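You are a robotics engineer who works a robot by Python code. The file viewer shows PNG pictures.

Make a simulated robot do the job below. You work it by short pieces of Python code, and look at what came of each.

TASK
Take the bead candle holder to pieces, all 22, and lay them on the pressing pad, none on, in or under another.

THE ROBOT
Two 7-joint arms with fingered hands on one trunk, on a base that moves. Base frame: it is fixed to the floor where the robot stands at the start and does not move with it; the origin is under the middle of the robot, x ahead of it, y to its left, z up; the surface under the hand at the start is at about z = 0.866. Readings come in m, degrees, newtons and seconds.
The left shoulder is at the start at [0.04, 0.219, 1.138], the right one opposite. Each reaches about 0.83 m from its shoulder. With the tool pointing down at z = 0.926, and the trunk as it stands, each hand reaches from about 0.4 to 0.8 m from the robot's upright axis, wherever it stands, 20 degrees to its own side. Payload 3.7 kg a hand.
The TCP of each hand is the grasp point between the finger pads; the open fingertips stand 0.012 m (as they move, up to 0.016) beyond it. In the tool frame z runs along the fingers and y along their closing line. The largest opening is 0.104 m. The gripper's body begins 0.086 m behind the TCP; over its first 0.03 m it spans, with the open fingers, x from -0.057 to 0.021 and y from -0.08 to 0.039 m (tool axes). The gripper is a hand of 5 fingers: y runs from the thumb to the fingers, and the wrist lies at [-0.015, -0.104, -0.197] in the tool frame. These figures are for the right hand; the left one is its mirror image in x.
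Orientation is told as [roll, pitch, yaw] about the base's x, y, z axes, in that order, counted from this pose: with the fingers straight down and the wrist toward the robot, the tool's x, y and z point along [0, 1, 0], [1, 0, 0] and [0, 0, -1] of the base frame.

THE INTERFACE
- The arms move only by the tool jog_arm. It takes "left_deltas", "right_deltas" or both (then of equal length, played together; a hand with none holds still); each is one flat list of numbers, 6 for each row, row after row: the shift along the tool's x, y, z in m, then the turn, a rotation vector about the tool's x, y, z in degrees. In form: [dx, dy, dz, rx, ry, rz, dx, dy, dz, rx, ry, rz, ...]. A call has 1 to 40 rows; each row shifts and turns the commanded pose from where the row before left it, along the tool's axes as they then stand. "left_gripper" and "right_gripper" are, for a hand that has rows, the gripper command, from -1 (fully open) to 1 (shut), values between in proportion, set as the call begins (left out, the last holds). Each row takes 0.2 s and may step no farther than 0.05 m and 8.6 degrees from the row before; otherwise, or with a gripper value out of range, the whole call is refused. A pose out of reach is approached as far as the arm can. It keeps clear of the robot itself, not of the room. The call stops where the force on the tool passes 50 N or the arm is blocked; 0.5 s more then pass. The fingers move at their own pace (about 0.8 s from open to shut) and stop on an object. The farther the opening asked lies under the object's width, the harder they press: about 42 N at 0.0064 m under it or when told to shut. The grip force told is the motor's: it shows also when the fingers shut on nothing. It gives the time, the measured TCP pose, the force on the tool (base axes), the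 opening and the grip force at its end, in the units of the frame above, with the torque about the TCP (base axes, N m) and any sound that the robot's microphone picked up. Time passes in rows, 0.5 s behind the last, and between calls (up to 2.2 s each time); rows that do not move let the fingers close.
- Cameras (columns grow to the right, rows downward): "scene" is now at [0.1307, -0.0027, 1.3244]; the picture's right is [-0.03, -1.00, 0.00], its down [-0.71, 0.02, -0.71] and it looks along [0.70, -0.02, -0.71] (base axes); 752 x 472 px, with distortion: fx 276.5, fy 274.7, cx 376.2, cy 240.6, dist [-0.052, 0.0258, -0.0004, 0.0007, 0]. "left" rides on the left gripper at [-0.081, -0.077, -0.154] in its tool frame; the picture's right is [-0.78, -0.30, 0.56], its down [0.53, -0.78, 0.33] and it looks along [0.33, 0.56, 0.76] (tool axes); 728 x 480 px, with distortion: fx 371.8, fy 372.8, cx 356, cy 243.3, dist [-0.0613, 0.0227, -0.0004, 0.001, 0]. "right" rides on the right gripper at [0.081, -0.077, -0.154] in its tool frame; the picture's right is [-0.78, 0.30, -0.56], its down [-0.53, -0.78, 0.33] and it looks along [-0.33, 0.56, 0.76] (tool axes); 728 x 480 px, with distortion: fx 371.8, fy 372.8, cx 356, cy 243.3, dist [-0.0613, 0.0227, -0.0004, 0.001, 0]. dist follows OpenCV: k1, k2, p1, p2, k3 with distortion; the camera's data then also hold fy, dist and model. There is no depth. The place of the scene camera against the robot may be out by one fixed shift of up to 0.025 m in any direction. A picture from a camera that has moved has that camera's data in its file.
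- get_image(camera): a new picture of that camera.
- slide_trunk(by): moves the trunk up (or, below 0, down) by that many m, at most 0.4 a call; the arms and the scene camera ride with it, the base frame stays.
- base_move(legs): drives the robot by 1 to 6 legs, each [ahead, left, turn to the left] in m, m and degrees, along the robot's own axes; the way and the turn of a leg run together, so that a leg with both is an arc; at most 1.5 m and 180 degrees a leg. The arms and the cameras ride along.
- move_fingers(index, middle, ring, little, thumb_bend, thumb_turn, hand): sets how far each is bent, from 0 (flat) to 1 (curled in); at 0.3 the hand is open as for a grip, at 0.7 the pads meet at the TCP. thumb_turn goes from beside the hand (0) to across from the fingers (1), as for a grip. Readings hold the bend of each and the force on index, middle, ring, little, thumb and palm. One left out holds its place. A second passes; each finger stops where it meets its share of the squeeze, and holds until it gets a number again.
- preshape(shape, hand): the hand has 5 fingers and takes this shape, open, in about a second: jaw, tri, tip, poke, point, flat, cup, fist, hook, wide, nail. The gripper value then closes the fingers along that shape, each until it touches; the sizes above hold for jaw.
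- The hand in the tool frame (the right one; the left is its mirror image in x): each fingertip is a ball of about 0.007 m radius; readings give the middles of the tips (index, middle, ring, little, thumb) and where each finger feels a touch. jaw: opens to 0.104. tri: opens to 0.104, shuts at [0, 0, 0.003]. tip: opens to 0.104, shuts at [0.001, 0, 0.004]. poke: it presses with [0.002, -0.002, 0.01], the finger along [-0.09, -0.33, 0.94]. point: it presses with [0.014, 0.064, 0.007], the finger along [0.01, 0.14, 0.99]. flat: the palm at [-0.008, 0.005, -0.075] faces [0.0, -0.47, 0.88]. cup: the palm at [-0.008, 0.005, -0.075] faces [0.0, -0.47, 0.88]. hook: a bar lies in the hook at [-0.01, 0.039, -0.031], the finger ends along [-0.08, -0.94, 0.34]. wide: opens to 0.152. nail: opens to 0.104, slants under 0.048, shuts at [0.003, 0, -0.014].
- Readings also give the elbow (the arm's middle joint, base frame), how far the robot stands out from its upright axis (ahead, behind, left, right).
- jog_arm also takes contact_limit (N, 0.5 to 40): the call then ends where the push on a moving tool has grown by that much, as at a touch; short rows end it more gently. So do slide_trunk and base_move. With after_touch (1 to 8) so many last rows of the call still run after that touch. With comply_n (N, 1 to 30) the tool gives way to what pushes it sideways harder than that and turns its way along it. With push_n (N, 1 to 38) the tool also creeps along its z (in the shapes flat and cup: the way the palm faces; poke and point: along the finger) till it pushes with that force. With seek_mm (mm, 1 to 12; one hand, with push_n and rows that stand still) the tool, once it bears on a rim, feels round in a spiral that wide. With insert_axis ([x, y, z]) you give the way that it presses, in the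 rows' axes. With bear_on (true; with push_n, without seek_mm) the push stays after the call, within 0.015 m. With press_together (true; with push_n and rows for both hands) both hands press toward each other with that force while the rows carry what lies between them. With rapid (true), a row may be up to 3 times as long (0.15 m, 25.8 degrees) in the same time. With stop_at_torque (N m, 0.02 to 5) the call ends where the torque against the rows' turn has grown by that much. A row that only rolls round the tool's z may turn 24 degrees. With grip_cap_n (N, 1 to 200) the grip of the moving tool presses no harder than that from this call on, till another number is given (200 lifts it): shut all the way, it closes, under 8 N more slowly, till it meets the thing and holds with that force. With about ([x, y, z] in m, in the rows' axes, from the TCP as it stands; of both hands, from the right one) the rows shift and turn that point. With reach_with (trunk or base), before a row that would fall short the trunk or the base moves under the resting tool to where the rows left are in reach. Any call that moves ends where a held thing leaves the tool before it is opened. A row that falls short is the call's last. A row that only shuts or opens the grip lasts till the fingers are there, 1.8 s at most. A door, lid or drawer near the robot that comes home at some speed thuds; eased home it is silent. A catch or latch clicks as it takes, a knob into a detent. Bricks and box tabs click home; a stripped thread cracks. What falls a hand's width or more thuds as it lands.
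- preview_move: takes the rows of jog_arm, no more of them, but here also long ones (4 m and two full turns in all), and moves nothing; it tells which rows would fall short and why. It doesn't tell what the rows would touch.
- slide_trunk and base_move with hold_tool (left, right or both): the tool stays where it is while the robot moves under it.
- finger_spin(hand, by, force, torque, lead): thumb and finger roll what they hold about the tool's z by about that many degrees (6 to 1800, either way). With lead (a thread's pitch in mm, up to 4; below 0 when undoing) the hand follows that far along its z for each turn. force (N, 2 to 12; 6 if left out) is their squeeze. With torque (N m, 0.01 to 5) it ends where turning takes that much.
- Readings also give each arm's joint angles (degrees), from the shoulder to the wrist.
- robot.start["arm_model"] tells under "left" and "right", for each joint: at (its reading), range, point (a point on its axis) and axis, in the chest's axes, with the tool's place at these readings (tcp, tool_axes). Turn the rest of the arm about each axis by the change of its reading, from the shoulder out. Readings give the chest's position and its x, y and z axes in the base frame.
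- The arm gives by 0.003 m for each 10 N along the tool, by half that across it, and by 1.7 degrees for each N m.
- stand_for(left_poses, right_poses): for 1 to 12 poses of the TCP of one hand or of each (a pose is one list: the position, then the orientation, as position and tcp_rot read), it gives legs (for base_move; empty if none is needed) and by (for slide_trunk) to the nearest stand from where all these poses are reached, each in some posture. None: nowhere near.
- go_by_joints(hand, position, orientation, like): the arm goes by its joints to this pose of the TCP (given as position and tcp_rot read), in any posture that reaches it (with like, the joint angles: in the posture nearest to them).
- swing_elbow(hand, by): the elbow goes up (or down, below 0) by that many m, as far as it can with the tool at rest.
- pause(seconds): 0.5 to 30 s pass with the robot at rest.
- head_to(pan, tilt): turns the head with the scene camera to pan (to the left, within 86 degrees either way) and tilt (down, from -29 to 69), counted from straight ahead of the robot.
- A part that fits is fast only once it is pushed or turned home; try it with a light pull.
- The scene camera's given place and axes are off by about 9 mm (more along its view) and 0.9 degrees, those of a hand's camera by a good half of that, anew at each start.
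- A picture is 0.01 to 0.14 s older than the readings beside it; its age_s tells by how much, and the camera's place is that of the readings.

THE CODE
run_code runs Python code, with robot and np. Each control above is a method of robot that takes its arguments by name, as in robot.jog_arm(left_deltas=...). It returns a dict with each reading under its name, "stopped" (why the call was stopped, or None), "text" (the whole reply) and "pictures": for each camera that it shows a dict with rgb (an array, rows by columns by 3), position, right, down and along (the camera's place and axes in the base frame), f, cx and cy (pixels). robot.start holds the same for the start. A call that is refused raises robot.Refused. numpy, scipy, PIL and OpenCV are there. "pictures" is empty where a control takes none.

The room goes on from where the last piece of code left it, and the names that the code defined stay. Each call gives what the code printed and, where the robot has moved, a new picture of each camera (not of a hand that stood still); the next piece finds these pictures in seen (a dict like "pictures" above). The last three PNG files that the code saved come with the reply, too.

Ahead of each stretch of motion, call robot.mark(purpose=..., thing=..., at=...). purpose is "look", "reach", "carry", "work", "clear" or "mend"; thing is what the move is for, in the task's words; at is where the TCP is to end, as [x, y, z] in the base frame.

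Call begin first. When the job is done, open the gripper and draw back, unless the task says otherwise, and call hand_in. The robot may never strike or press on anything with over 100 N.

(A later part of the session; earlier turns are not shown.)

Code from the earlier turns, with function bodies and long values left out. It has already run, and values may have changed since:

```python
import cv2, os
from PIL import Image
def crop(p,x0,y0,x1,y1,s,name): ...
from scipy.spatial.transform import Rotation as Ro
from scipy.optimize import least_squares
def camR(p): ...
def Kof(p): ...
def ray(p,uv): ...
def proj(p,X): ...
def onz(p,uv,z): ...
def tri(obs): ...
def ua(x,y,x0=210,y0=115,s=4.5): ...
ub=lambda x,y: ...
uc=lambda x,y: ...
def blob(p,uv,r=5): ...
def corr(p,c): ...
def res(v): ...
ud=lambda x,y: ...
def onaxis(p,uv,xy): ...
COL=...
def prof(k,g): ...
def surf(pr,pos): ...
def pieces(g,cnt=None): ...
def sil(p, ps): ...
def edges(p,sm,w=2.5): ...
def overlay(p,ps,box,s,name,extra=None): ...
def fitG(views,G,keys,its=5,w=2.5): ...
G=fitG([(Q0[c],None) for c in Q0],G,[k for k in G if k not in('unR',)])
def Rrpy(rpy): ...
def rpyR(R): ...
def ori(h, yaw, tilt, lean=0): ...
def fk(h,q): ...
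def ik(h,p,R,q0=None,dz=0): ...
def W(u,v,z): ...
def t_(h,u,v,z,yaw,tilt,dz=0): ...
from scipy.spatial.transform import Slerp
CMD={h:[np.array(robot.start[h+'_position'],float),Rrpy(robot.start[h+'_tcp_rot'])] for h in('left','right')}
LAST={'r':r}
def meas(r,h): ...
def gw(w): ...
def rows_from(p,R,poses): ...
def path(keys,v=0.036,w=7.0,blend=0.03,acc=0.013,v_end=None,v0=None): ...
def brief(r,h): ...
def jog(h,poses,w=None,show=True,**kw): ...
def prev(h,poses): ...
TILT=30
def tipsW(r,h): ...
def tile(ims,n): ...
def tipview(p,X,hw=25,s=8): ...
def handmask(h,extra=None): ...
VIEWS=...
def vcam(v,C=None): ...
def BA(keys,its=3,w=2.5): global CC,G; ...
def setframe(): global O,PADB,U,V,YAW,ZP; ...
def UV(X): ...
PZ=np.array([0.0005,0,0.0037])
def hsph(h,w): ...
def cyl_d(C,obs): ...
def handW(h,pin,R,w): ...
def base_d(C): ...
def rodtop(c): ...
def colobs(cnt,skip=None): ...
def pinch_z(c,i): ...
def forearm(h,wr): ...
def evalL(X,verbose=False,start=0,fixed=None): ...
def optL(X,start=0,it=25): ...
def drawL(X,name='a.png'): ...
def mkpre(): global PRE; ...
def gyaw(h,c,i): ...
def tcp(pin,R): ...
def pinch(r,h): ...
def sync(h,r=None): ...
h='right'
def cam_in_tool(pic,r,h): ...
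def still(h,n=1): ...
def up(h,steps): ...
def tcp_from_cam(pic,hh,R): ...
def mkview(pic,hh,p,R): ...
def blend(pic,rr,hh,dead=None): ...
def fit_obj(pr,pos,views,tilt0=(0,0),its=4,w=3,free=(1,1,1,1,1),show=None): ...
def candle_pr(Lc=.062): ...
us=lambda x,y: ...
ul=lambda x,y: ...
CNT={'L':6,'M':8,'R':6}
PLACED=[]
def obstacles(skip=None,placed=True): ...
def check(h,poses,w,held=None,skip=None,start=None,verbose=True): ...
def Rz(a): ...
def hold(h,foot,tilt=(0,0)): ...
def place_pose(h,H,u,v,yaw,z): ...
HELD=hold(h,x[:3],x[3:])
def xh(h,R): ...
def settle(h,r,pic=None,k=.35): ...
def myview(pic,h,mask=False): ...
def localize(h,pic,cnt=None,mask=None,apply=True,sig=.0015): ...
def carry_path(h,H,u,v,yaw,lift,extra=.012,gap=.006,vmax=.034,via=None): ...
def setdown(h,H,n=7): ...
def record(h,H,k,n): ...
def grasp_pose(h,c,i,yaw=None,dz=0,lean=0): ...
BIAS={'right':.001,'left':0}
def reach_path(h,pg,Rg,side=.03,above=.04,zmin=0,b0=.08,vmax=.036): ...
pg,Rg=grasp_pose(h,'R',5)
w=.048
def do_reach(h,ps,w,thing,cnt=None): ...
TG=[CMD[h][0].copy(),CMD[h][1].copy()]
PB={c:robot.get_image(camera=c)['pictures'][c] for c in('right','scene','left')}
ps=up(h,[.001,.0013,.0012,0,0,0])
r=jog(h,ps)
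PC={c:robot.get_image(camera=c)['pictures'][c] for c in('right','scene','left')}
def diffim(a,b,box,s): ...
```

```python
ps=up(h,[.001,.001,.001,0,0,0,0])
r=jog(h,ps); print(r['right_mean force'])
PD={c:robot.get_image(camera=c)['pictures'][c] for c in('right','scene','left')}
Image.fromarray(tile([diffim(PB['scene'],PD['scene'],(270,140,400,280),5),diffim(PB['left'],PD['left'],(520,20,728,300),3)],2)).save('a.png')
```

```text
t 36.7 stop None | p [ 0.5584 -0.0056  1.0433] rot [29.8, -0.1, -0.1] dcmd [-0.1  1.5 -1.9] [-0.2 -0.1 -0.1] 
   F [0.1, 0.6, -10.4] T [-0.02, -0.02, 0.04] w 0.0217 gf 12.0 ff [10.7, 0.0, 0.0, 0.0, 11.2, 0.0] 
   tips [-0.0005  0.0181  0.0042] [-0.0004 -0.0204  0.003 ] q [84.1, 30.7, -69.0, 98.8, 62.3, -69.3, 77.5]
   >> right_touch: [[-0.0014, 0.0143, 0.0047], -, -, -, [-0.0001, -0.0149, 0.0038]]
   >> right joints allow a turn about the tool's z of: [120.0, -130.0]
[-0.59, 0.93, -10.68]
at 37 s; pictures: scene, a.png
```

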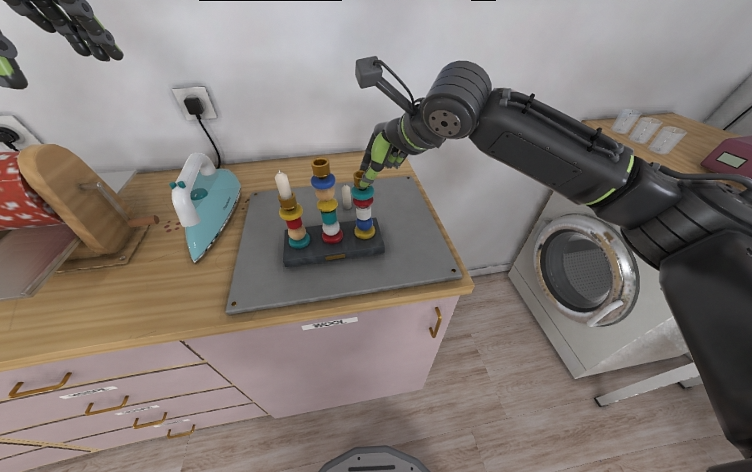

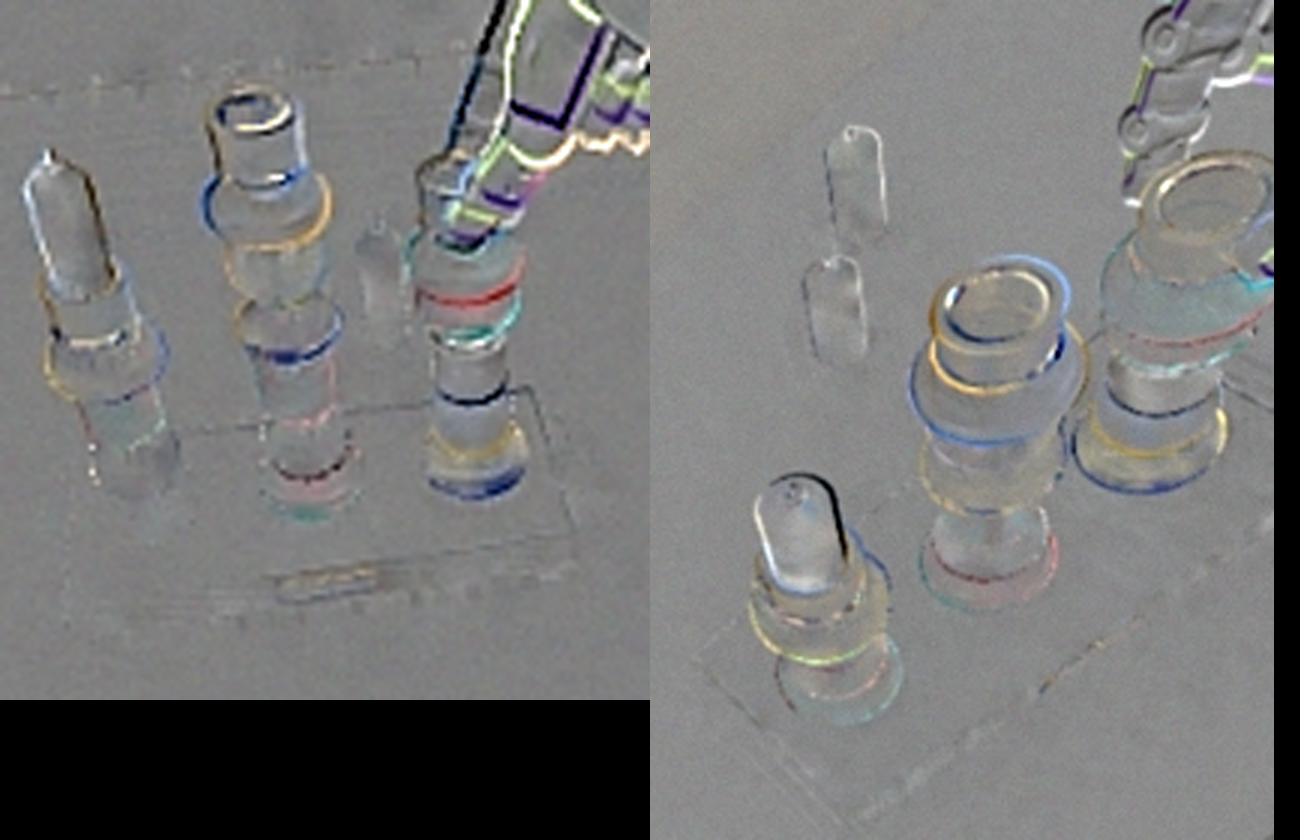

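```python
r=jog(h,up(h,[-.0015,-.0015,-.0015,0,0])); print(r['right_mean force'])
def turn_about(h,c,angs,rise=0):
    p,R=CMD[h]; out=[]
    for a in angs: out.append((c+Rz(a)@(p-c)+[0,0,rise*a/360],Rz(a)@R))
    return out
tc=np.array([-.0007,-.0003,.0037]); ctr=CMD[h][0]+CMD[h][1]@tc; print(ctr,G['Rx'],G['Ry'])
ps=turn_about(h,ctr,[2,6,11,16,21,26,31,36,40,40,40],.001)
check(h,ps,.031,skip='R'); prev(h,ps)
PE={c:robot.get_image(camera=c)['pictures'][c] for c in('right','scene','left')}
r=jog(h,ps,stop_at_torque=.25); print(r.get('right_mean force'))
PF={c:robot.get_image(camera=c)['pictures'][c] for c in('right','scene','left')}
Image.fromarray(tile([diffim(PB['scene'],PF['scene'],(270,140,400,280),5),diffim(PB['left'],PF['left'],(520,20,728,300),3)],2)).save('a.png')
Image.fromarray(tile([overlay(PE['right'],None,(310,250,420,370),6,None),overlay(PF['right'],None,(310,250,420,370),6,None)],2)).save('b.png')
```

```text
t 37.8 stop None | p [ 0.5584 -0.0072  1.0392] rot [29.9, -0.1, -0.1] dcmd [-0.1 -0.1 -1.5] [-0.1 -0.1 -0.1] 
   F [0.5, -1.2, -6.8] T [0.02, -0.04, 0.06] w 0.0218 gf 12.0 ff [11.9, 0.0, 0.1, 0.1, 10.4, 0.0] 
   tips [-0.0005  0.0181  0.0042] [-0.0004 -0.0204  0.003 ] q [83.7, 31.0, -69.0, 99.1, 62.0, -69.1, 77.5]
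   >> right_touch: [[0.0, 0.0134, 0.004], -, -, -, [0.0013, -0.015, 0.0028]]
   >> right joints allow a turn about the tool's z of: [120.0, -140.0]
[1.58, -0.97, -7.05]
[ 0.5582 -0.0059  1.0371] 0.5591609771777151 -0.004550250583533496
clearance hand 0.032@8 forearm 0.205@0 base 0.135@0 held 1.000@0 rows 11
11 rows: every row is in reach
right fingertips at the last pose, as now bent (base frame): [[0.571, 0.007, 1.037], [0.58, -0.035, 1.087], [0.59, -0.051, 1.085], [0.598, -0.061, 1.083], [0.542, -0.018, 1.038]]
t 40.2 stop None | p [ 0.5594 -0.0067  1.039 ] rot [29.8, -0.1, 39.8] dcmd [ 0.2 -0.1 -1.8] [-0.09 -0.21 -0.2 ] 
   F [3.0, -2.0, -5.6] T [0.01, -0.03, -0.05] w 0.0225 gf 11.9 ff [11.6, 0.1, 0.0, 0.0, 10.7, 0.0] 
   tips [-0.0005  0.0181  0.0042] [ 0.001  -0.0198  0.003 ] q [81.2, 24.5, -60.6, 73.4, 95.9, -70.9, 14.6]
   >> right_touch: [[0.0008, 0.0138, 0.004], -, -, -, [0.0004, -0.0152, 0.0026]]
   >> right joints allow a turn about the tool's z of: [110.0, -60.0]
[2.99, -1.66, -4.07]
at 40 s; pictures: scene, right, a.png, b.png
```

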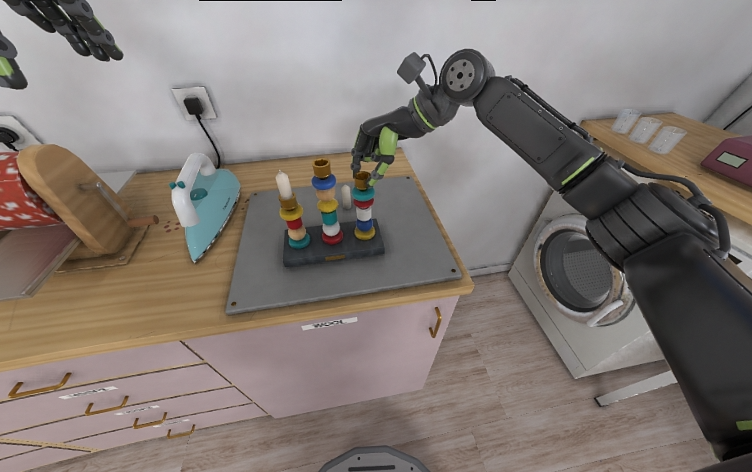

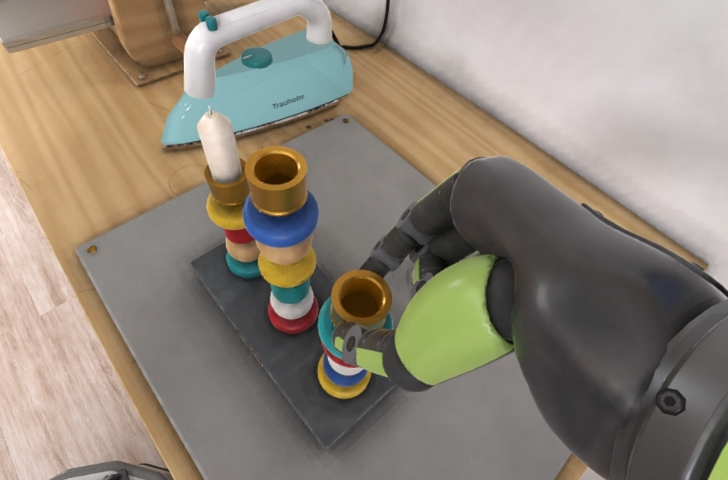

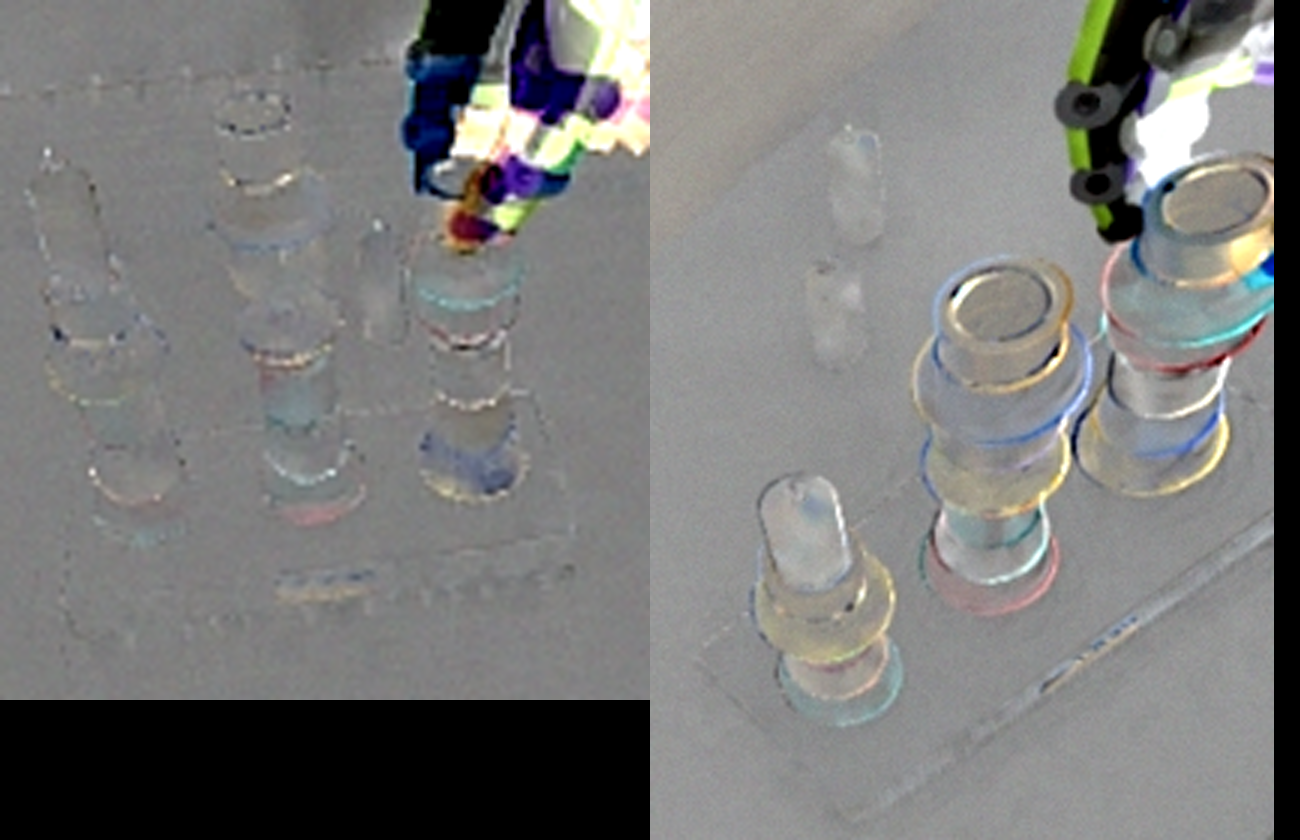

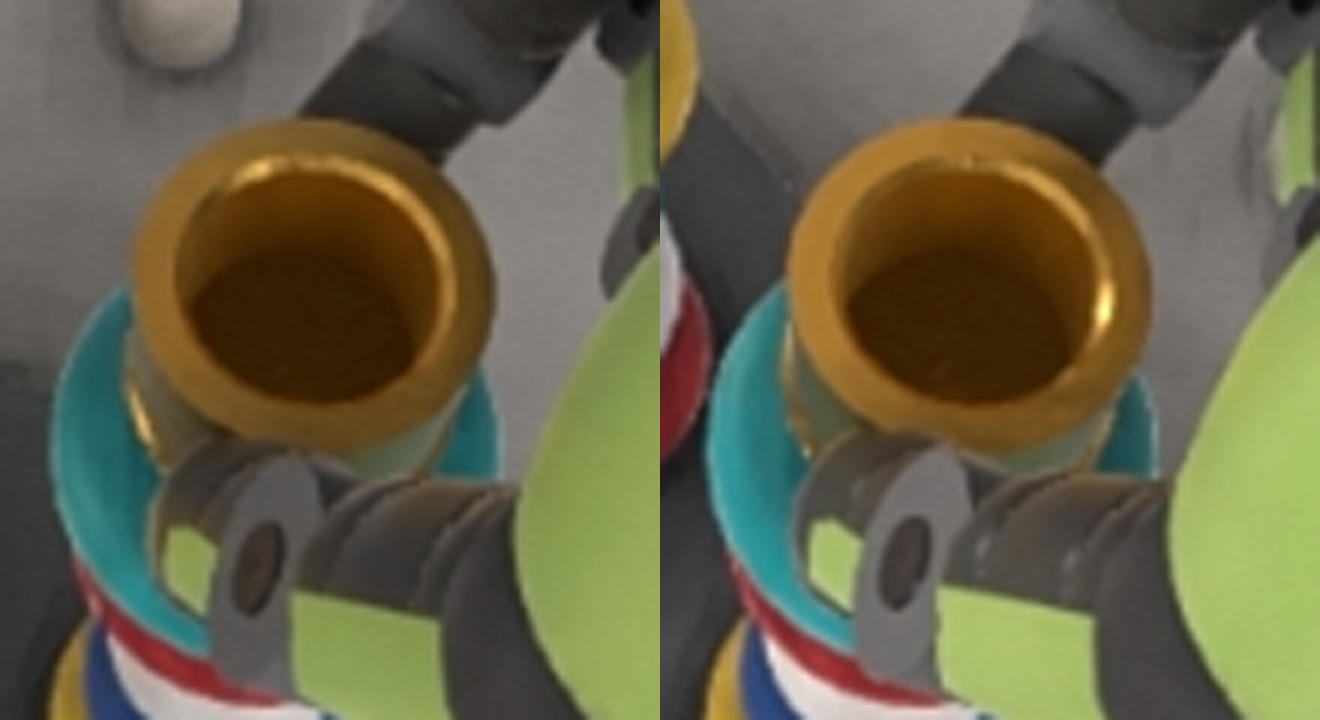

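```python
SC0=vcam(VIEWS[0]); LC0=vcam(VIEWS[2])
def fixedviews(P,left=True):
    out=[dict(SC0,rgb=P['scene']['rgb'])]
    if left: out.append(dict(LC0,rgb=P['left']['rgb']))
    return out
def refit_holder(views,cnt=None,apply=True):
    global G
    ps_=pieces(G,cnt or CNT); A=np.concatenate([y[3] for y in ps_]); off=np.r_[0,np.cumsum([len(x[3]) for x in ps_])]
    c0=np.array([G['Mx'],G['My'],0]); T=lambda x,X:(X-c0)@Rz(x[2]*1000).T+c0+[x[0],x[1],0]; d=np.zeros(3)
    for w in(3.5,2.5,2.5):
        D=[]; moved=[(a,b,c,T(d,S_),z,H) for a,b,c,S_,z,H in ps_]
        for p in views:
            sm=sil(p,moved); e,ok=edges(p,sm,w); sm=[s for s,o in zip(sm,ok) if o]
            D.append((p,np.array([A[off[s[0]]+s[1]]*(1-s[3])+A[off[s[0]]+s[2]]*s[3] for s in sm]),np.array([s[4] for s in sm]),e[ok]))
        s=least_squares(lambda x:np.concatenate([((proj(p,T(x,X))-e)*n).sum(1) for p,X,n,e in D]+[x/.005]),d,loss='soft_l1',f_scale=.4,x_scale=.001); d=s.x
    print('holder moved mm,mm,deg',np.round(d*1000,2))
    if apply:
        G=dict(G)
        for c in COL: G[c+'x'],G[c+'y']=T(d,np.array([G[c+'x'],G[c+'y'],0]))[:2]
    return d
refit_holder(fixedviews(PB),apply=False); refit_holder(fixedviews(PF),apply=False)
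Rs=ori(h,12,0); pin=np.array([G['Rx']-.0008,G['Ry']-.0005,pinch_z('R',5)+.0005])
pg=tcp(pin,Rs)
ps0=[(CMD[h][0]-[0,0,.0025],CMD[h][1])]
p0=ps0[0][0]+CMD[h][1]@PZ; sl=Slerp([0,1],Ro.from_matrix([CMD[h][1],Rs]))
ts=np.array([0,.06,.2,.38,.56,.74,.89,.98,1])
ps=[(tcp(p0*(1-t)+pin*t,sl(t).as_matrix()),sl(t).as_matrix()) for t in ts]
check(h,ps,.042,skip='R'); prev(h,ps0+ps)
robot.mark(purpose='reach',thing='right cup',at=list(pg))
r=jog(h,ps0+ps,w=.042)
pic=robot.get_image(camera=h)['pictures'][h]; settle(h,r,pic)
PG={c:robot.get_image(camera=c)['pictures'][c] for c in('right','scene','left')}
refit_holder(fixedviews(PG),cnt={'L':6,'M':7,'R':5},apply=False)
localize(h,pic,apply=False)
_=overlay(myview(pic,h),pieces(G,CNT),(200,210,480,480),3,'a.png')
```

```text
holder moved mm,mm,deg [-0.02  0.25  0.08]
holder moved mm,mm,deg [-0.7   0.   -0.18]
clearance hand 0.031@1 forearm 0.159@8 base 0.131@6 held 1.000@0 rows 9
10 rows: every row is in reach
right fingertips at the last pose, as now bent (base frame): [[0.575, -0.002, 1.033], [0.557, -0.013, 1.096], [0.558, -0.031, 1.103], [0.56, -0.042, 1.108], [0.538, -0.008, 1.034]]
t 42.5 stop None | p [ 0.559  -0.0063  1.0383] rot [-0.1, 0.2, 11.9] dcmd [ 0.5 -0.8  0.6] [-0.14  0.17 -0.1 ] 
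   F [-0.2, -1.0, 0.5] T [0.04, 0.01, -0.01] w 0.0416 gf 0.1 ff [0.1, 0.0, 0.0, 0.0, 0.0, 0.0] 
   tips [-0.001   0.0279  0.0042] [ 0.0003 -0.0288  0.0027] q [96.1, 19.2, -79.4, 88.8, 64.5, -82.8, 57.2]
   >> right joints allow a turn about the tool's z of: [100.0, -110.0]
pose err [ 0.5 -0.1 -0.1]
holder moved mm,mm,deg [-0.17 -0.86 -0.2 ]
localize [-0.4  0.3 -0.9] n 750 med 0.25
at 43 s; pictures: scene, right, a.png
```

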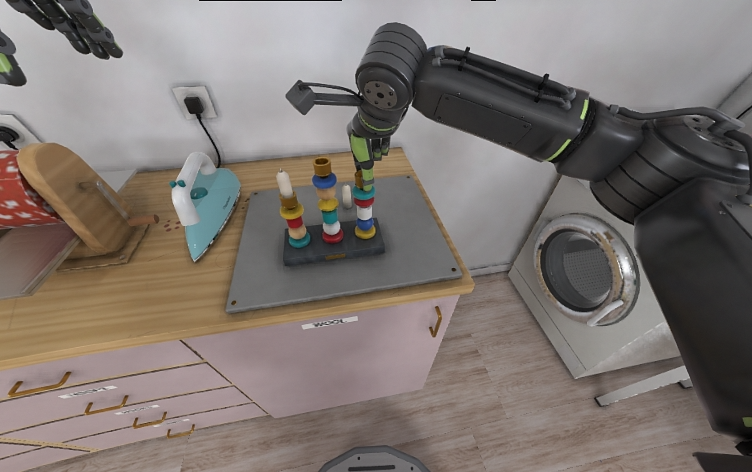

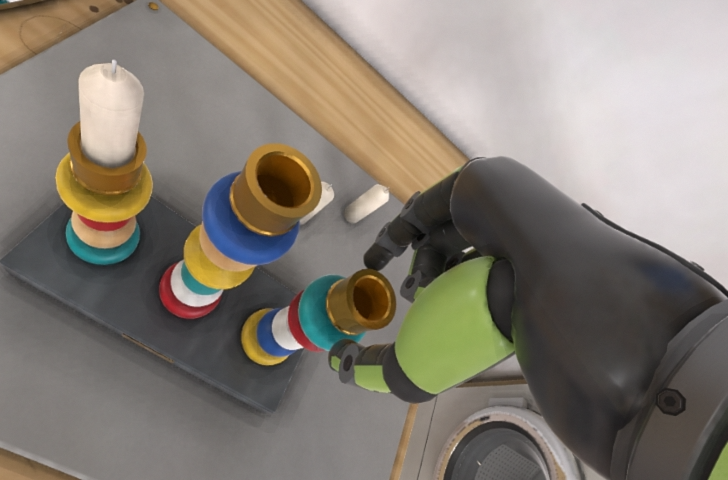

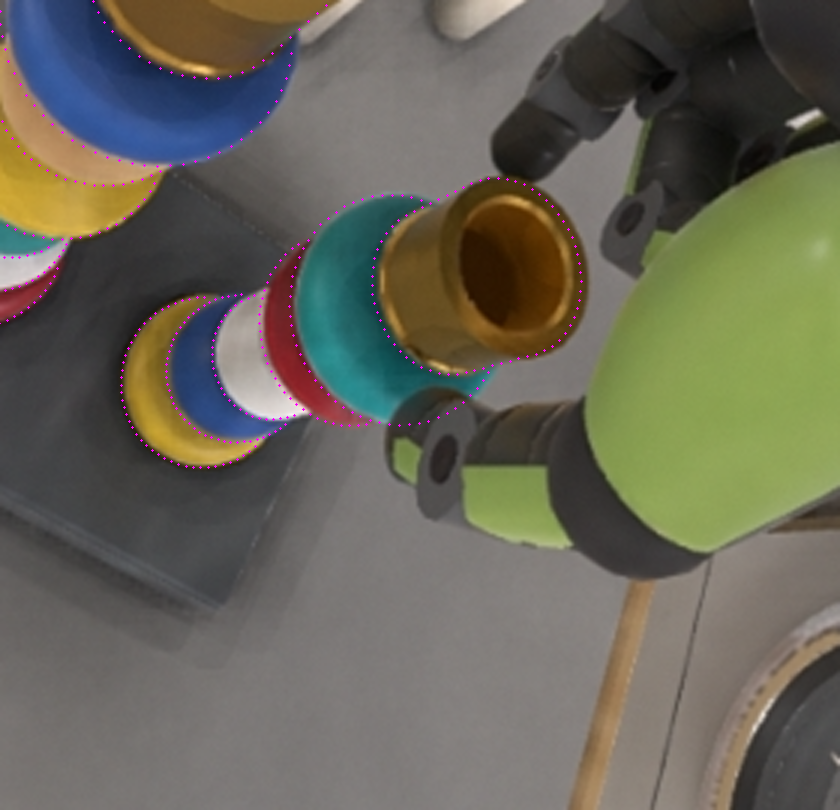

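```python
robot.mark(purpose='work',thing='right cup',at=list(CMD[h][0]+[0,0,.002]))
r=robot.finger_spin(hand=h,by=-720,force=6,lead=-1.0); LAST['r']=r
brief(r,h); print([k for k in r if not k.startswith(('left','right'))], r['trunk travel left (down, up)'])
pic2=robot.get_image(camera=h)['pictures'][h]
PH_={c:robot.get_image(camera=c)['pictures'][c] for c in('right','scene','left')}
Image.fromarray(tile([overlay(pic,None,(280,240,430,390),5,None),overlay(pic2,None,(280,240,430,390),5,None)],2)).save('a.png')
Image.fromarray(tile([overlay(PG['left'],None,(638,40,728,150),7,None),overlay(PH_['left'],None,(638,40,728,150),7,None)],2)).save('b.png')
```

```text
t 110.6 stop None | p [ 0.5554 -0.0051  1.0384] rot [0.5, 0.1, 101.9] dcmd [-3.2  0.5  0.7] [ 0.21  0.53 89.9 ] 
   F [-1.1, 0.1, -1.2] T [-0.04, 0.0, 0.01] w 0.0338 gf 0.0 ff [0.0, 0.1, 0.1, 0.0, 0.1, 0.0] 
   tips [0.0008 0.0234 0.0044] [-0.0005 -0.0242  0.0033] q [85.6, 6.7, -50.5, 49.1, 93.3, -98.1, -57.9]
   >> fingers rolled: -451.0
   >> strokes: 9
['stopped', 'text', 'clock', 'trunk travel left (down, up)', 'robot x, y, heading', 'stands out', 'chest position', 'chest axes', 'head pan, tilt', 'fingers rolled', 'strokes', 'pictures'] [-0.371, 0.1]
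at 111 s; pictures: scene, right, a.png, b.png
```

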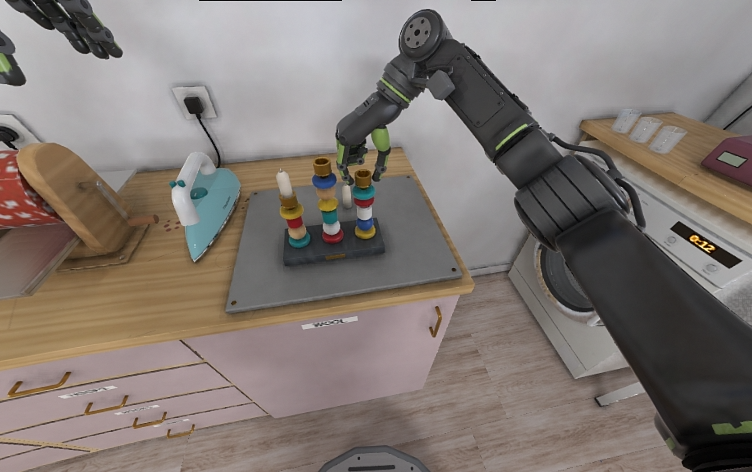

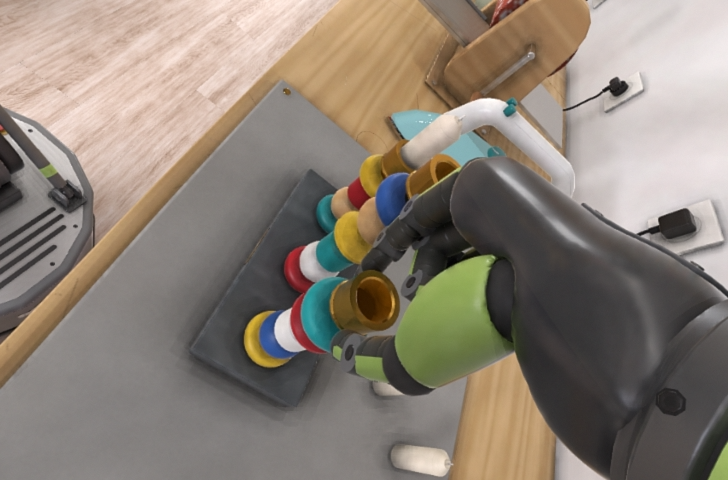

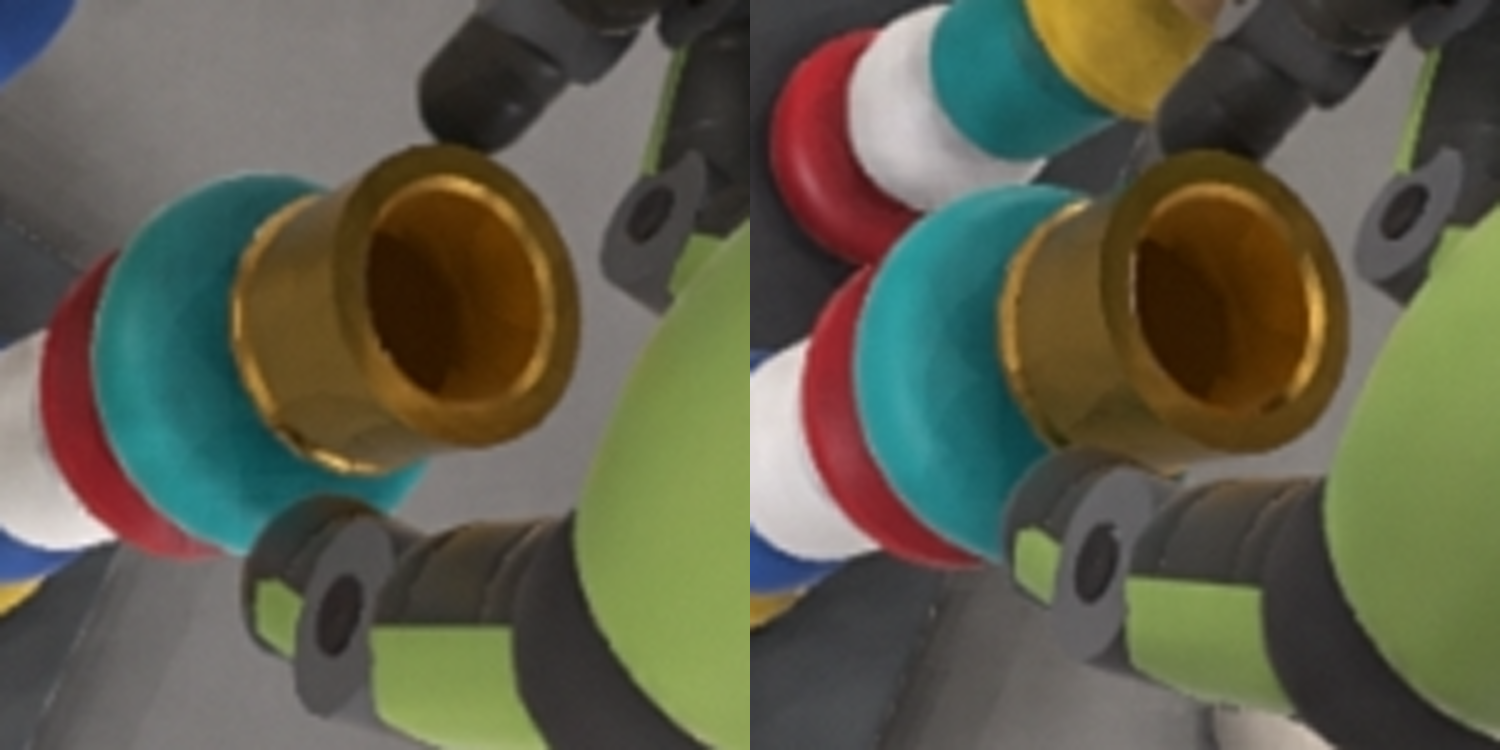

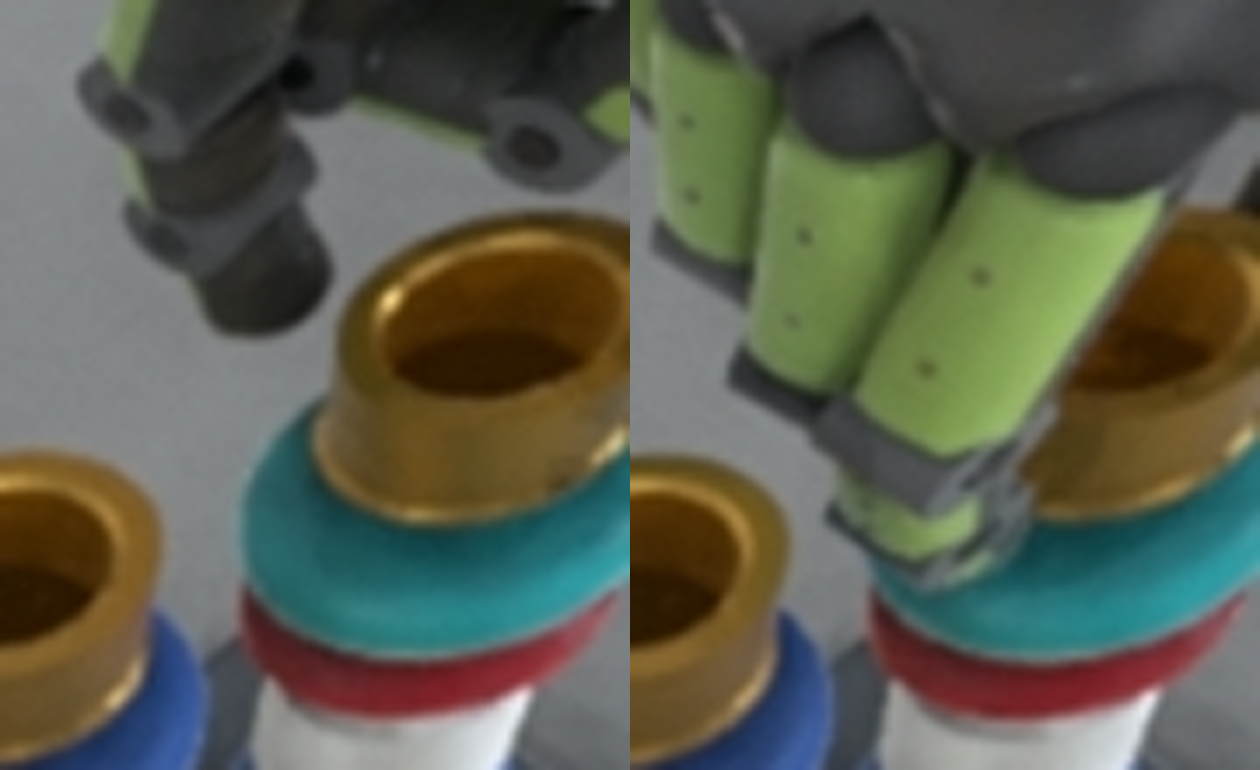

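```python
print(r['text'])
def adopt(h,r,pic):
    p,R=blend(pic,r,h); CMD[h]=[p,R]
def cup_pr(): return np.c_[[G['uR']-.0008]+[G['uR']]*5+[G['uR']-.0008],G['un']+np.r_[0,np.linspace(.0008,G['uh']-.0008,5),G['uh']]]
def cupz(c,i): return [p for p in pieces(G) if p[0]==c and p[1]==i][0][4]
def measure_cup(h,pic,c,cnt,dz0=0,show='a.png'):
    i=COL[c].index('cup'); cn=dict(cnt); cn[c]=i
    mk=np.zeros((480,728),np.uint8); v=myview(pic,h)
    q=proj(v,surf(cup_pr(),np.array([G[c+'x'],G[c+'y'],cupz(c,i)+dz0]))); cv2.fillConvexPoly(mk,cv2.convexHull(q.astype(np.int32)),1); mk=cv2.dilate(mk,np.ones((7,7),np.uint8))>0
    localize(h,pic,cn,mk); v=myview(pic,h)
    m=np.zeros((480,728),np.uint8); poly=np.array([(362,268),(385,235),(420,235),(420,330),(400,400),(330,400),(330,333),(385,333),(402,300),(395,280)])
    cv2.fillPoly(m,[poly.astype(np.int32)],1); m[:, :]|=0
    v['mask']=m>0 if h=='right' else (np.roll(m[:,::-1],-15,1)>0)
    x,e=fit_obj(cup_pr(),np.array([G[c+'x'],G[c+'y'],cupz(c,i)+dz0]),[v],free=(0,0,1,0,0),show=show)
    print('cup risen by %.1f mm (rms %.2f)'%((x[2]-cupz(c,i))*1000,e)); return x[2]-cupz(c,i)
keep=[CMD[h][0].copy(),CMD[h][1].copy()]
measure_cup(h,pic,'R',CNT,show='b.png')
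adopt(h,r,pic2); measure_cup(h,pic2,'R',CNT,.001)
print(CMD[h][0],rpyR(CMD[h][1]))
```

```text
clock: 110.6
left_position: [0.4534, 0.2825, 1.2493]
left_tcp_rot: [-0.2, 0.0, 0.1]
left_force: [0.7, -1.1, 0.3]
left_mean force: [-0.1, 0.12, 0.12]
left_torque: [-0.02, 0.01, 0.01]
left_width: 0.1036
left_gripper_force: 0.0
left_shape: jaw
left_bend: [0.3, 0.3, 0.3, 0.3, 0.3, 0.97]
left_finger forces: [0.0, 0.1, 0.1, 0.0, 0.1, 0.0]
left_fingertips: [[-0.0063, 0.0577, 0.0032], [0.0103, 0.0587, 0.0039], [0.0278, 0.0609, -0.0002], [0.0429, 0.0564, -0.019], [0.0, -0.0591, 0.0016]]
left_joint angles: [109.1, 48.9, -51.1, 94.2, 79.1, -115.5, 38.9]
left_elbow: [0.2448, 0.4485, 1.2179]
right_position: [0.5554, -0.0051, 1.0384]
right_tcp_rot: [0.5, 0.1, 101.9]
right_force: [-1.1, 0.1, -1.2]
right_mean force: [-0.11, -0.46, 0.0]
right_torque: [-0.04, 0.0, 0.01]
right_width: 0.0338
right_gripper_force: 0.0
right_shape: tip
right_bend: [0.57, 0.93, 0.96, 0.97, 0.58, 1.0]
right_finger forces: [0.0, 0.1, 0.1, 0.0, 0.1, 0.0]
right_fingertips: [[0.0008, 0.0234, 0.0044], [-0.0087, -0.0042, -0.0477], [-0.0245, -0.0052, -0.0568], [-0.0363, -0.0078, -0.0623], [-0.0005, -0.0242, 0.0033]]
right_joint angles: [85.6, 6.7, -50.5, 49.1, 93.3, -98.1, -57.9]
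right_elbow: [0.3558, -0.2401, 1.12]
trunk travel left (down, up): [-0.371, 0.1]
robot x, y, heading: [-0.0012, -0.0022, -0.2]
stands out: [0.649, 0.361, 0.528, 0.318]
chest position: [0.0025, 0.0028, 1.1333]
chest axes: [[1.0, 0.0, -0.0027], [0.0, 1.0, -0.0013], [0.0027, 0.0013, 1.0]]
head pan, tilt: [-2.0, 45.0]
fingers rolled: -451.0
strokes: 9
localize [-0.5  0.3 -0.8] n 717 med 0.25
cup risen by 0.8 mm (rms 0.87)
localize [ 1.5 -0.3 -0.3] n 528 med 0.26
cup risen by 2.2 mm (rms 0.84)
[ 0.5578 -0.0052  1.0372] [  0.4913   0.1359 101.8957]
at 111 s; pictures: b.png, a.png
```

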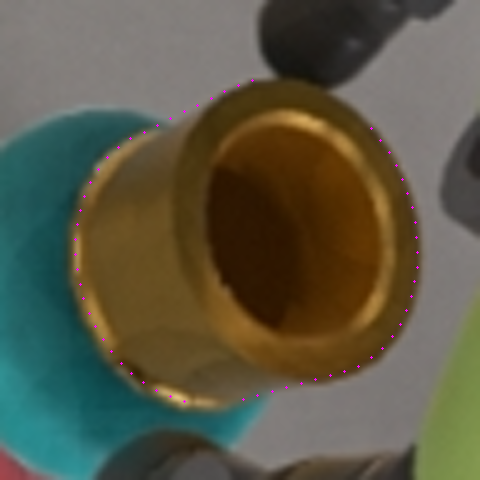

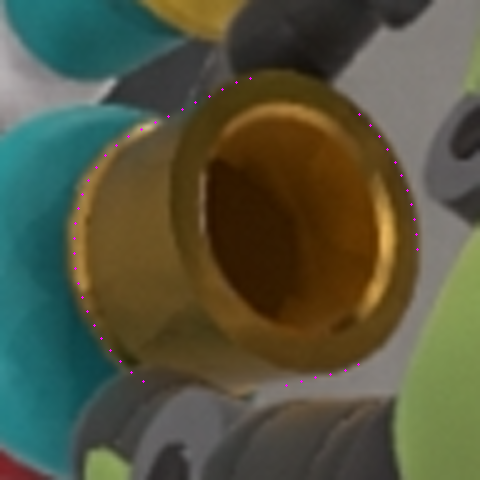

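```python
ax=np.array([G['Rx'],G['Ry']])
for yw in range(-100,141,15):
    R=ori(h,yw,0); pin=np.r_[ax,pinch_z('R',5)+.002]
    C=handW(h,pin,R,.04); q,e=ik(h,tcp(pin,R),R,np.array([96,19,-79,89,64,-83,57-(yw-12)*1.2]))
    print(yw,'%.3f'%cyl_d(C,obstacles('R')).min(),np.round(q),round(e,1))
p=CMD[h][0]
for rise in(0,.0001):
    try: print(robot.preview_move(right_deltas=[0,0,-rise,0,0,22]*7)['text'])
    except Exception as e: print('refused',e)
```

```text
-100 0.003 [ 110.  -23. -133.   23.  117. -115.  133.] 12.3
-85 -0.002 [ 107.  -17. -110.   34.   91. -115.  126.] 0.0
-70 0.000 [ 104.   -9.  -96.   50.   75. -115.  121.] 0.0
-55 0.008 [ 103.   -3.  -92.   63.   69. -111.  113.] 0.0
-40 0.016 [ 103.    3.  -91.   72.   67. -105.  103.] 0.0
-25 0.026 [102.   8. -88.  80.  64. -99.  92.] 0.0
-10 0.036 [100.  13. -85.  85.  62. -92.  79.] 0.0
5 0.044 [ 97.  17. -81.  88.  63. -85.  65.] 0.0
20 0.039 [ 94.  20. -77.  88.  66. -79.  47.] 0.0
35 0.031 [ 90.  22. -72.  86.  72. -75.  28.] 0.0
50 0.022 [ 88.  21. -68.  81.  79. -74.   8.] 0.0
65 0.015 [ 86.  19. -63.  74.  87. -77. -13.] 0.0
80 0.010 [ 85.  15. -60.  65.  93. -83. -32.] 0.0
95 0.008 [ 86.  10. -57.  53.  97. -91. -51.] 0.0
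110 0.010 [  89.    3.  -56.   38.   98. -100.  -71.] 0.0
125 0.009 [  97.  -10.  -53.    8.   93. -110.  -98.] 3.3
140 0.006 [  98.  -11.  -68.    8.  105. -115. -110.] 21.4
every row is in reach
right fingertips at the last pose, as now bent (base frame): [[0.571, -0.024, 1.033], [0.547, -0.008, 1.085], [0.533, -0.016, 1.094], [0.523, -0.021, 1.101], [0.541, 0.014, 1.034]]
every row is in reach
right fingertips at the last pose, as now bent (base frame): [[0.571, -0.024, 1.034], [0.547, -0.008, 1.086], [0.533, -0.016, 1.095], [0.523, -0.021, 1.101], [0.541, 0.014, 1.035]]
at 111 s; pictures: scene
```

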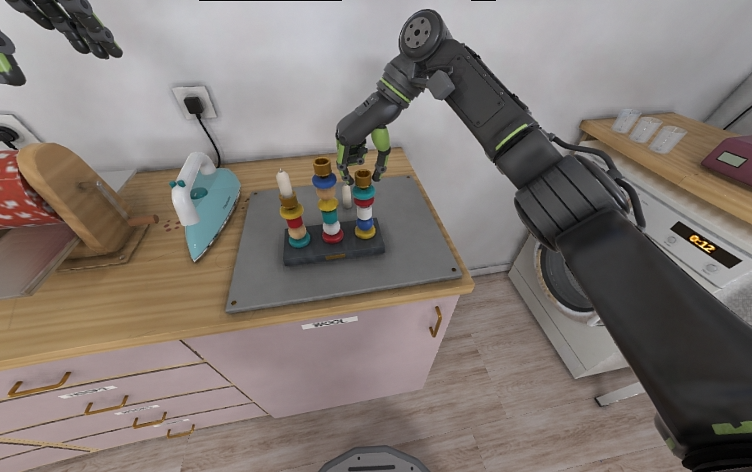

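```python
def roll_profile(total,vmax,acc):
    T=abs(total)
    for n in range(1,60):
        st=np.minimum(vmax,np.minimum(acc*.8+acc*np.arange(n),acc*.6+acc*np.arange(n)[::-1]))
        if st.sum()>=T: break
    return np.cumsum(st)/st.sum()*total
def roll(h,to,vmax,acc,rise=0):
    p,R=CMD[h]; y0=rpyR(R)[2]; A=roll_profile(to-y0,vmax,acc)
    return [(p+[0,0,rise*a/A[-1]],Rz(a)@R) for a in A]
def cup_in_tool(h,pic,z):
    v=myview(pic,h)
    m=np.zeros((480,728),np.uint8); cv2.fillPoly(m,[np.array([(362,268),(385,235),(420,235),(420,330),(400,400),(330,400),(330,333),(385,333),(402,300),(395,280)],np.int32)],1)
    v['mask']=m>0 if h=='right' else (np.roll(m[:,::-1],-15,1)>0)
    x,e=fit_obj(cup_pr(),np.r_[CMD[h][0][:2],z],[v],free=(1,1,0,0,0),w=4)
    return CMD[h][1].T@(x[:3]-CMD[h][0]),e
zc=cupz('R',5)+.0022
c1,e=cup_in_tool(h,pic2,zc); print(c1,e)
p,R=CMD[h]; y0=rpyR(R)[2]
lev=[(p+[0,0,.0015],ori(h,y0-5,0))]
save=[p.copy(),R.copy()]; CMD[h]=[lev[0][0],lev[0][1]]; ps=lev+roll(h,-48,20,8); CMD[h]=save
print(np.round([rpyR(R)[2] for p,R in ps]))
robot.mark(purpose='work',thing='right cup',at=list(ps[-1][0]))
r=jog(h,ps,w=.041)
pic3=robot.get_image(camera=h)['pictures'][h]
c2,e=cup_in_tool(h,pic3,zc); print(c2,e)
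print(localize(h,pic3,dict(CNT,R=5),apply=False), tcp_from_cam(pic3,h,CMD[h][1])-CMD[h][0])
```

```text
[-0.0012  0.0002  0.0224] 1.465344647247269
[ 97.  91.  78.  60.  41.  23.   5. -14. -32. -44. -48.]
t 113.3 stop None | p [ 0.5562 -0.0059  1.0381] rot [0.2, 0.0, -47.9] dcmd [-1.6 -0.7 -0.6] [ 0.13 -0.15  0.1 ] 
   F [0.1, 0.5, 1.0] T [0.01, -0.01, 0.01] w 0.0404 gf 0.0 ff [0.0, 0.0, 0.0, 0.1, 0.0, 0.0] 
   tips [-0.0002  0.028   0.0035] [ 0.0005 -0.0284  0.0029] q [102.1, 1.1, -87.9, 69.6, 65.4, -111.0, 108.7]
   >> right joints allow a turn about the tool's z of: [40.0, -170.0]
[0.0016 0.0017 0.0239] 0.7398422088977346
localize [-1.3  0.7 -0.3] n 329 med 0.28
[-0.0013  0.0007 -0.0003] [-0.0014  0.0004  0.0004]
at 113 s; pictures: scene, right
```

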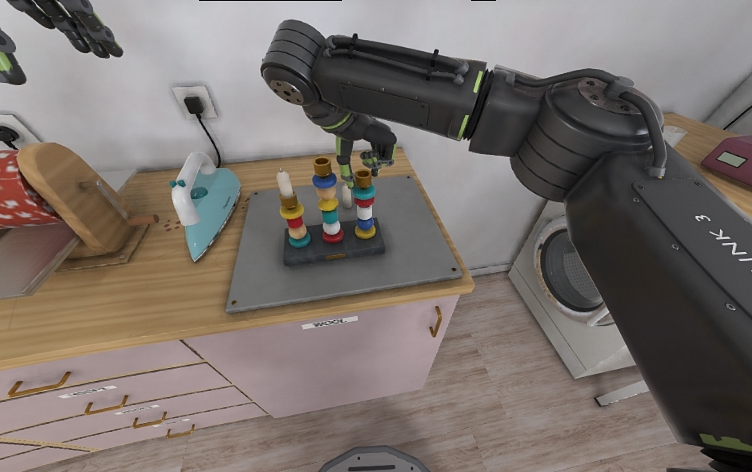

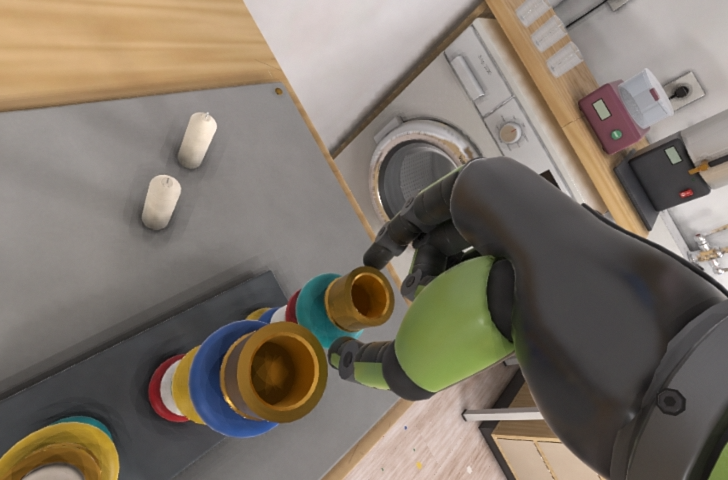

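```python
ps=[(CMD[h][0]+[.0016,0,0],CMD[h][1])]*2
r=jog(h,ps,w=0,grip_cap_n=10)
ps=roll(h,105,15,6,rise=.0021); ps+=[ps[-1]]*3
r=jog(h,ps); print(r['right_mean force'])
```

```text
t 114.2 stop None | p [ 0.5566 -0.0047  1.0389] rot [0.1, 0.1, -47.8] dcmd [-2.8  0.5  0.2] [ 0.14 -0.01  0.2 ] 
   F [0.5, -0.8, 0.2] T [0.02, 0.01, 0.03] w 0.0274 gf 3.5 ff [0.9, 0.0, 0.1, 0.0, 0.3, 0.0] 
   tips [0.     0.0207 0.0038] [-0.0005 -0.0224  0.0031] q [103.0, 1.0, -89.2, 69.1, 66.7, -110.0, 108.6]
   >> right_touch: [[0.001, 0.0151, 0.0048], -, -, -, [0.0003, -0.015, 0.0025]]
   >> right joints allow a turn about the tool's z of: [40.0, -170.0]
t 117.5 stop None | p [ 0.5577 -0.0053  1.0408] rot [0.0, -0.3, 105.2] dcmd [-1.7 -0.1  0. ] [0.29 0.08 0.2 ] 
   F [1.1, -0.9, -0.7] T [0.01, 0.04, -0.04] w 0.025 gf 9.6 ff [8.2, 0.0, 0.1, 0.1, 9.4, 0.1] 
   tips [-0.0003  0.019   0.0042] [ 0.0009 -0.0199  0.0033] q [93.2, 9.4, -70.7, 46.1, 112.9, -91.2, -64.2]
   >> right_touch: [[0.0004, 0.0149, 0.0038], -, -, -, [0.0021, -0.0145, 0.0027]]
   >> right joints allow a turn about the tool's z of: [190.0, -10.0]
[-0.83, -1.54, -1.58]
at 118 s; pictures: scene, right
```

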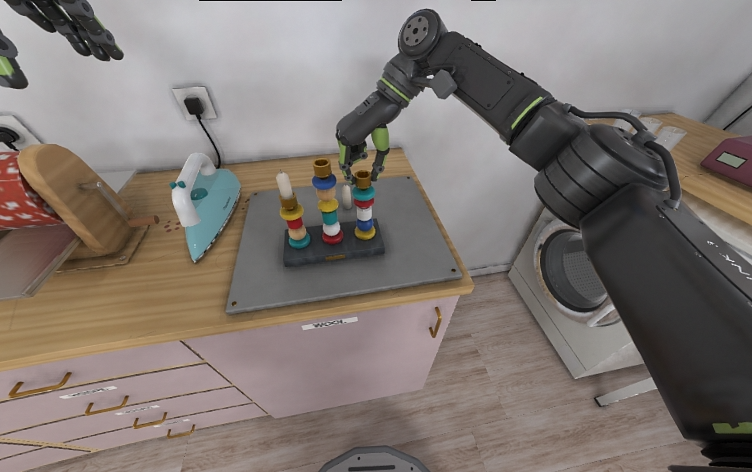

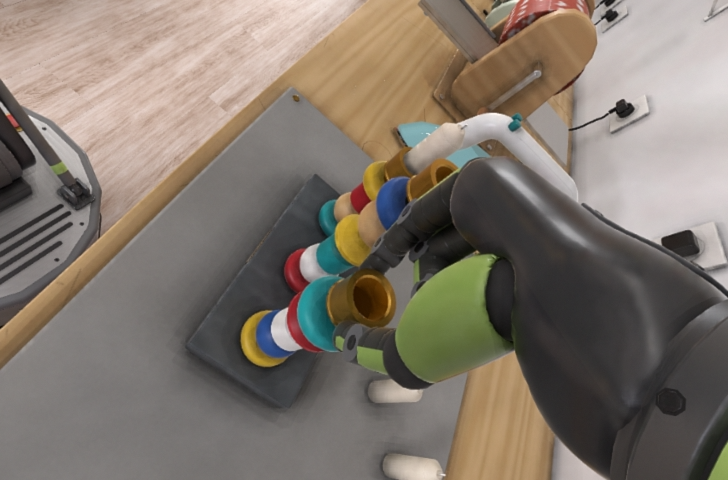

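```python
TURNED={'R':40+451+153}
r=jog(h,up(h,[.001,.001,0,0,0,0]),show=False); print(r['right_mean force'],r['right_force'])
PULL=.0036
def stroke(h,c,y0,y1,pitch=.0012,pull=.0033,drop=None,shift=(0,0),vf=15,vb=20):
    """from the end of a stroke: let the pull off, open, swing back, pinch, turn with a light pull"""
    global PULL
    p,R=CMD[h]; first=(p-[0,0,PULL]+[shift[0],shift[1],0],R)
    save=CMD[h]; CMD[h]=[first[0],first[1]]; ps=[first]+roll(h,y0,vb,8); CMD[h]=save
    r=jog(h,ps,w=.041,show=False)
    if r['stopped']: brief(r,h); return r,None
    pic=robot.get_image(camera=h)['pictures'][h]
    r=jog(h,still(h,1),w=0,grip_cap_n=10,show=False); f0=r[h+'_mean force']
    ps=roll(h,y1,vf,6,rise=pitch*(y1-y0)/360+pull); ps+=[ps[-1]]*4; PULL=pull
    r=jog(h,ps,show=False); TURNED[c]+=y1-y0
    print('t',r['clock'],'turned',TURNED[c],'stop',r['stopped'],'F0',f0,'F',r[h+'_mean force'],'T',r[h+'_torque'],'w',r[h+'_width'],'p',r[h+'_position'],[l for l in r['text'].split('\n') if 'ound' in l or 'heard' in l])
    return r,pic
if r['right_mean force'][2]<-2.3:
    for n in range(2):
        r,pic=stroke(h,'R',-48,105)
        if r['stopped'] or r['right_mean force'][2]>-2.0: break
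    print(cup_in_tool(h,pic,zc+.001)[1] if False else '')
    pic4=robot.get_image(camera=h)['pictures'][h]; keep=[CMD[h][0].copy(),CMD[h][1].copy()]
    measure_cup(h,pic4,'R',CNT,.003); print(CMD[h][0]-keep[0]); CMD[h]=keep
```

```text
[-1.9, -0.45, -4.78] [-1.6, -0.6, -5.0]
t 126.5 turned 797 stop None F0 [0.08, 0.68, -0.05] F [0.02, -2.65, -4.42] T [0.02, 0.01, -0.04] w 0.0236 p [0.5582, -0.0061, 1.0418] []
t 134.2 turned 950 stop None F0 [0.08, 0.19, -0.08] F [0.44, -1.25, -2.92] T [0.01, 0.04, -0.01] w 0.0244 p [0.5573, -0.0053, 1.0406] []

localize [-0.2  0.2 -2.7] n 510 med 0.26
cup risen by 4.1 mm (rms 0.86)
[-0.0002  0.0002 -0.0027]
at 134 s; pictures: scene, a.png
```

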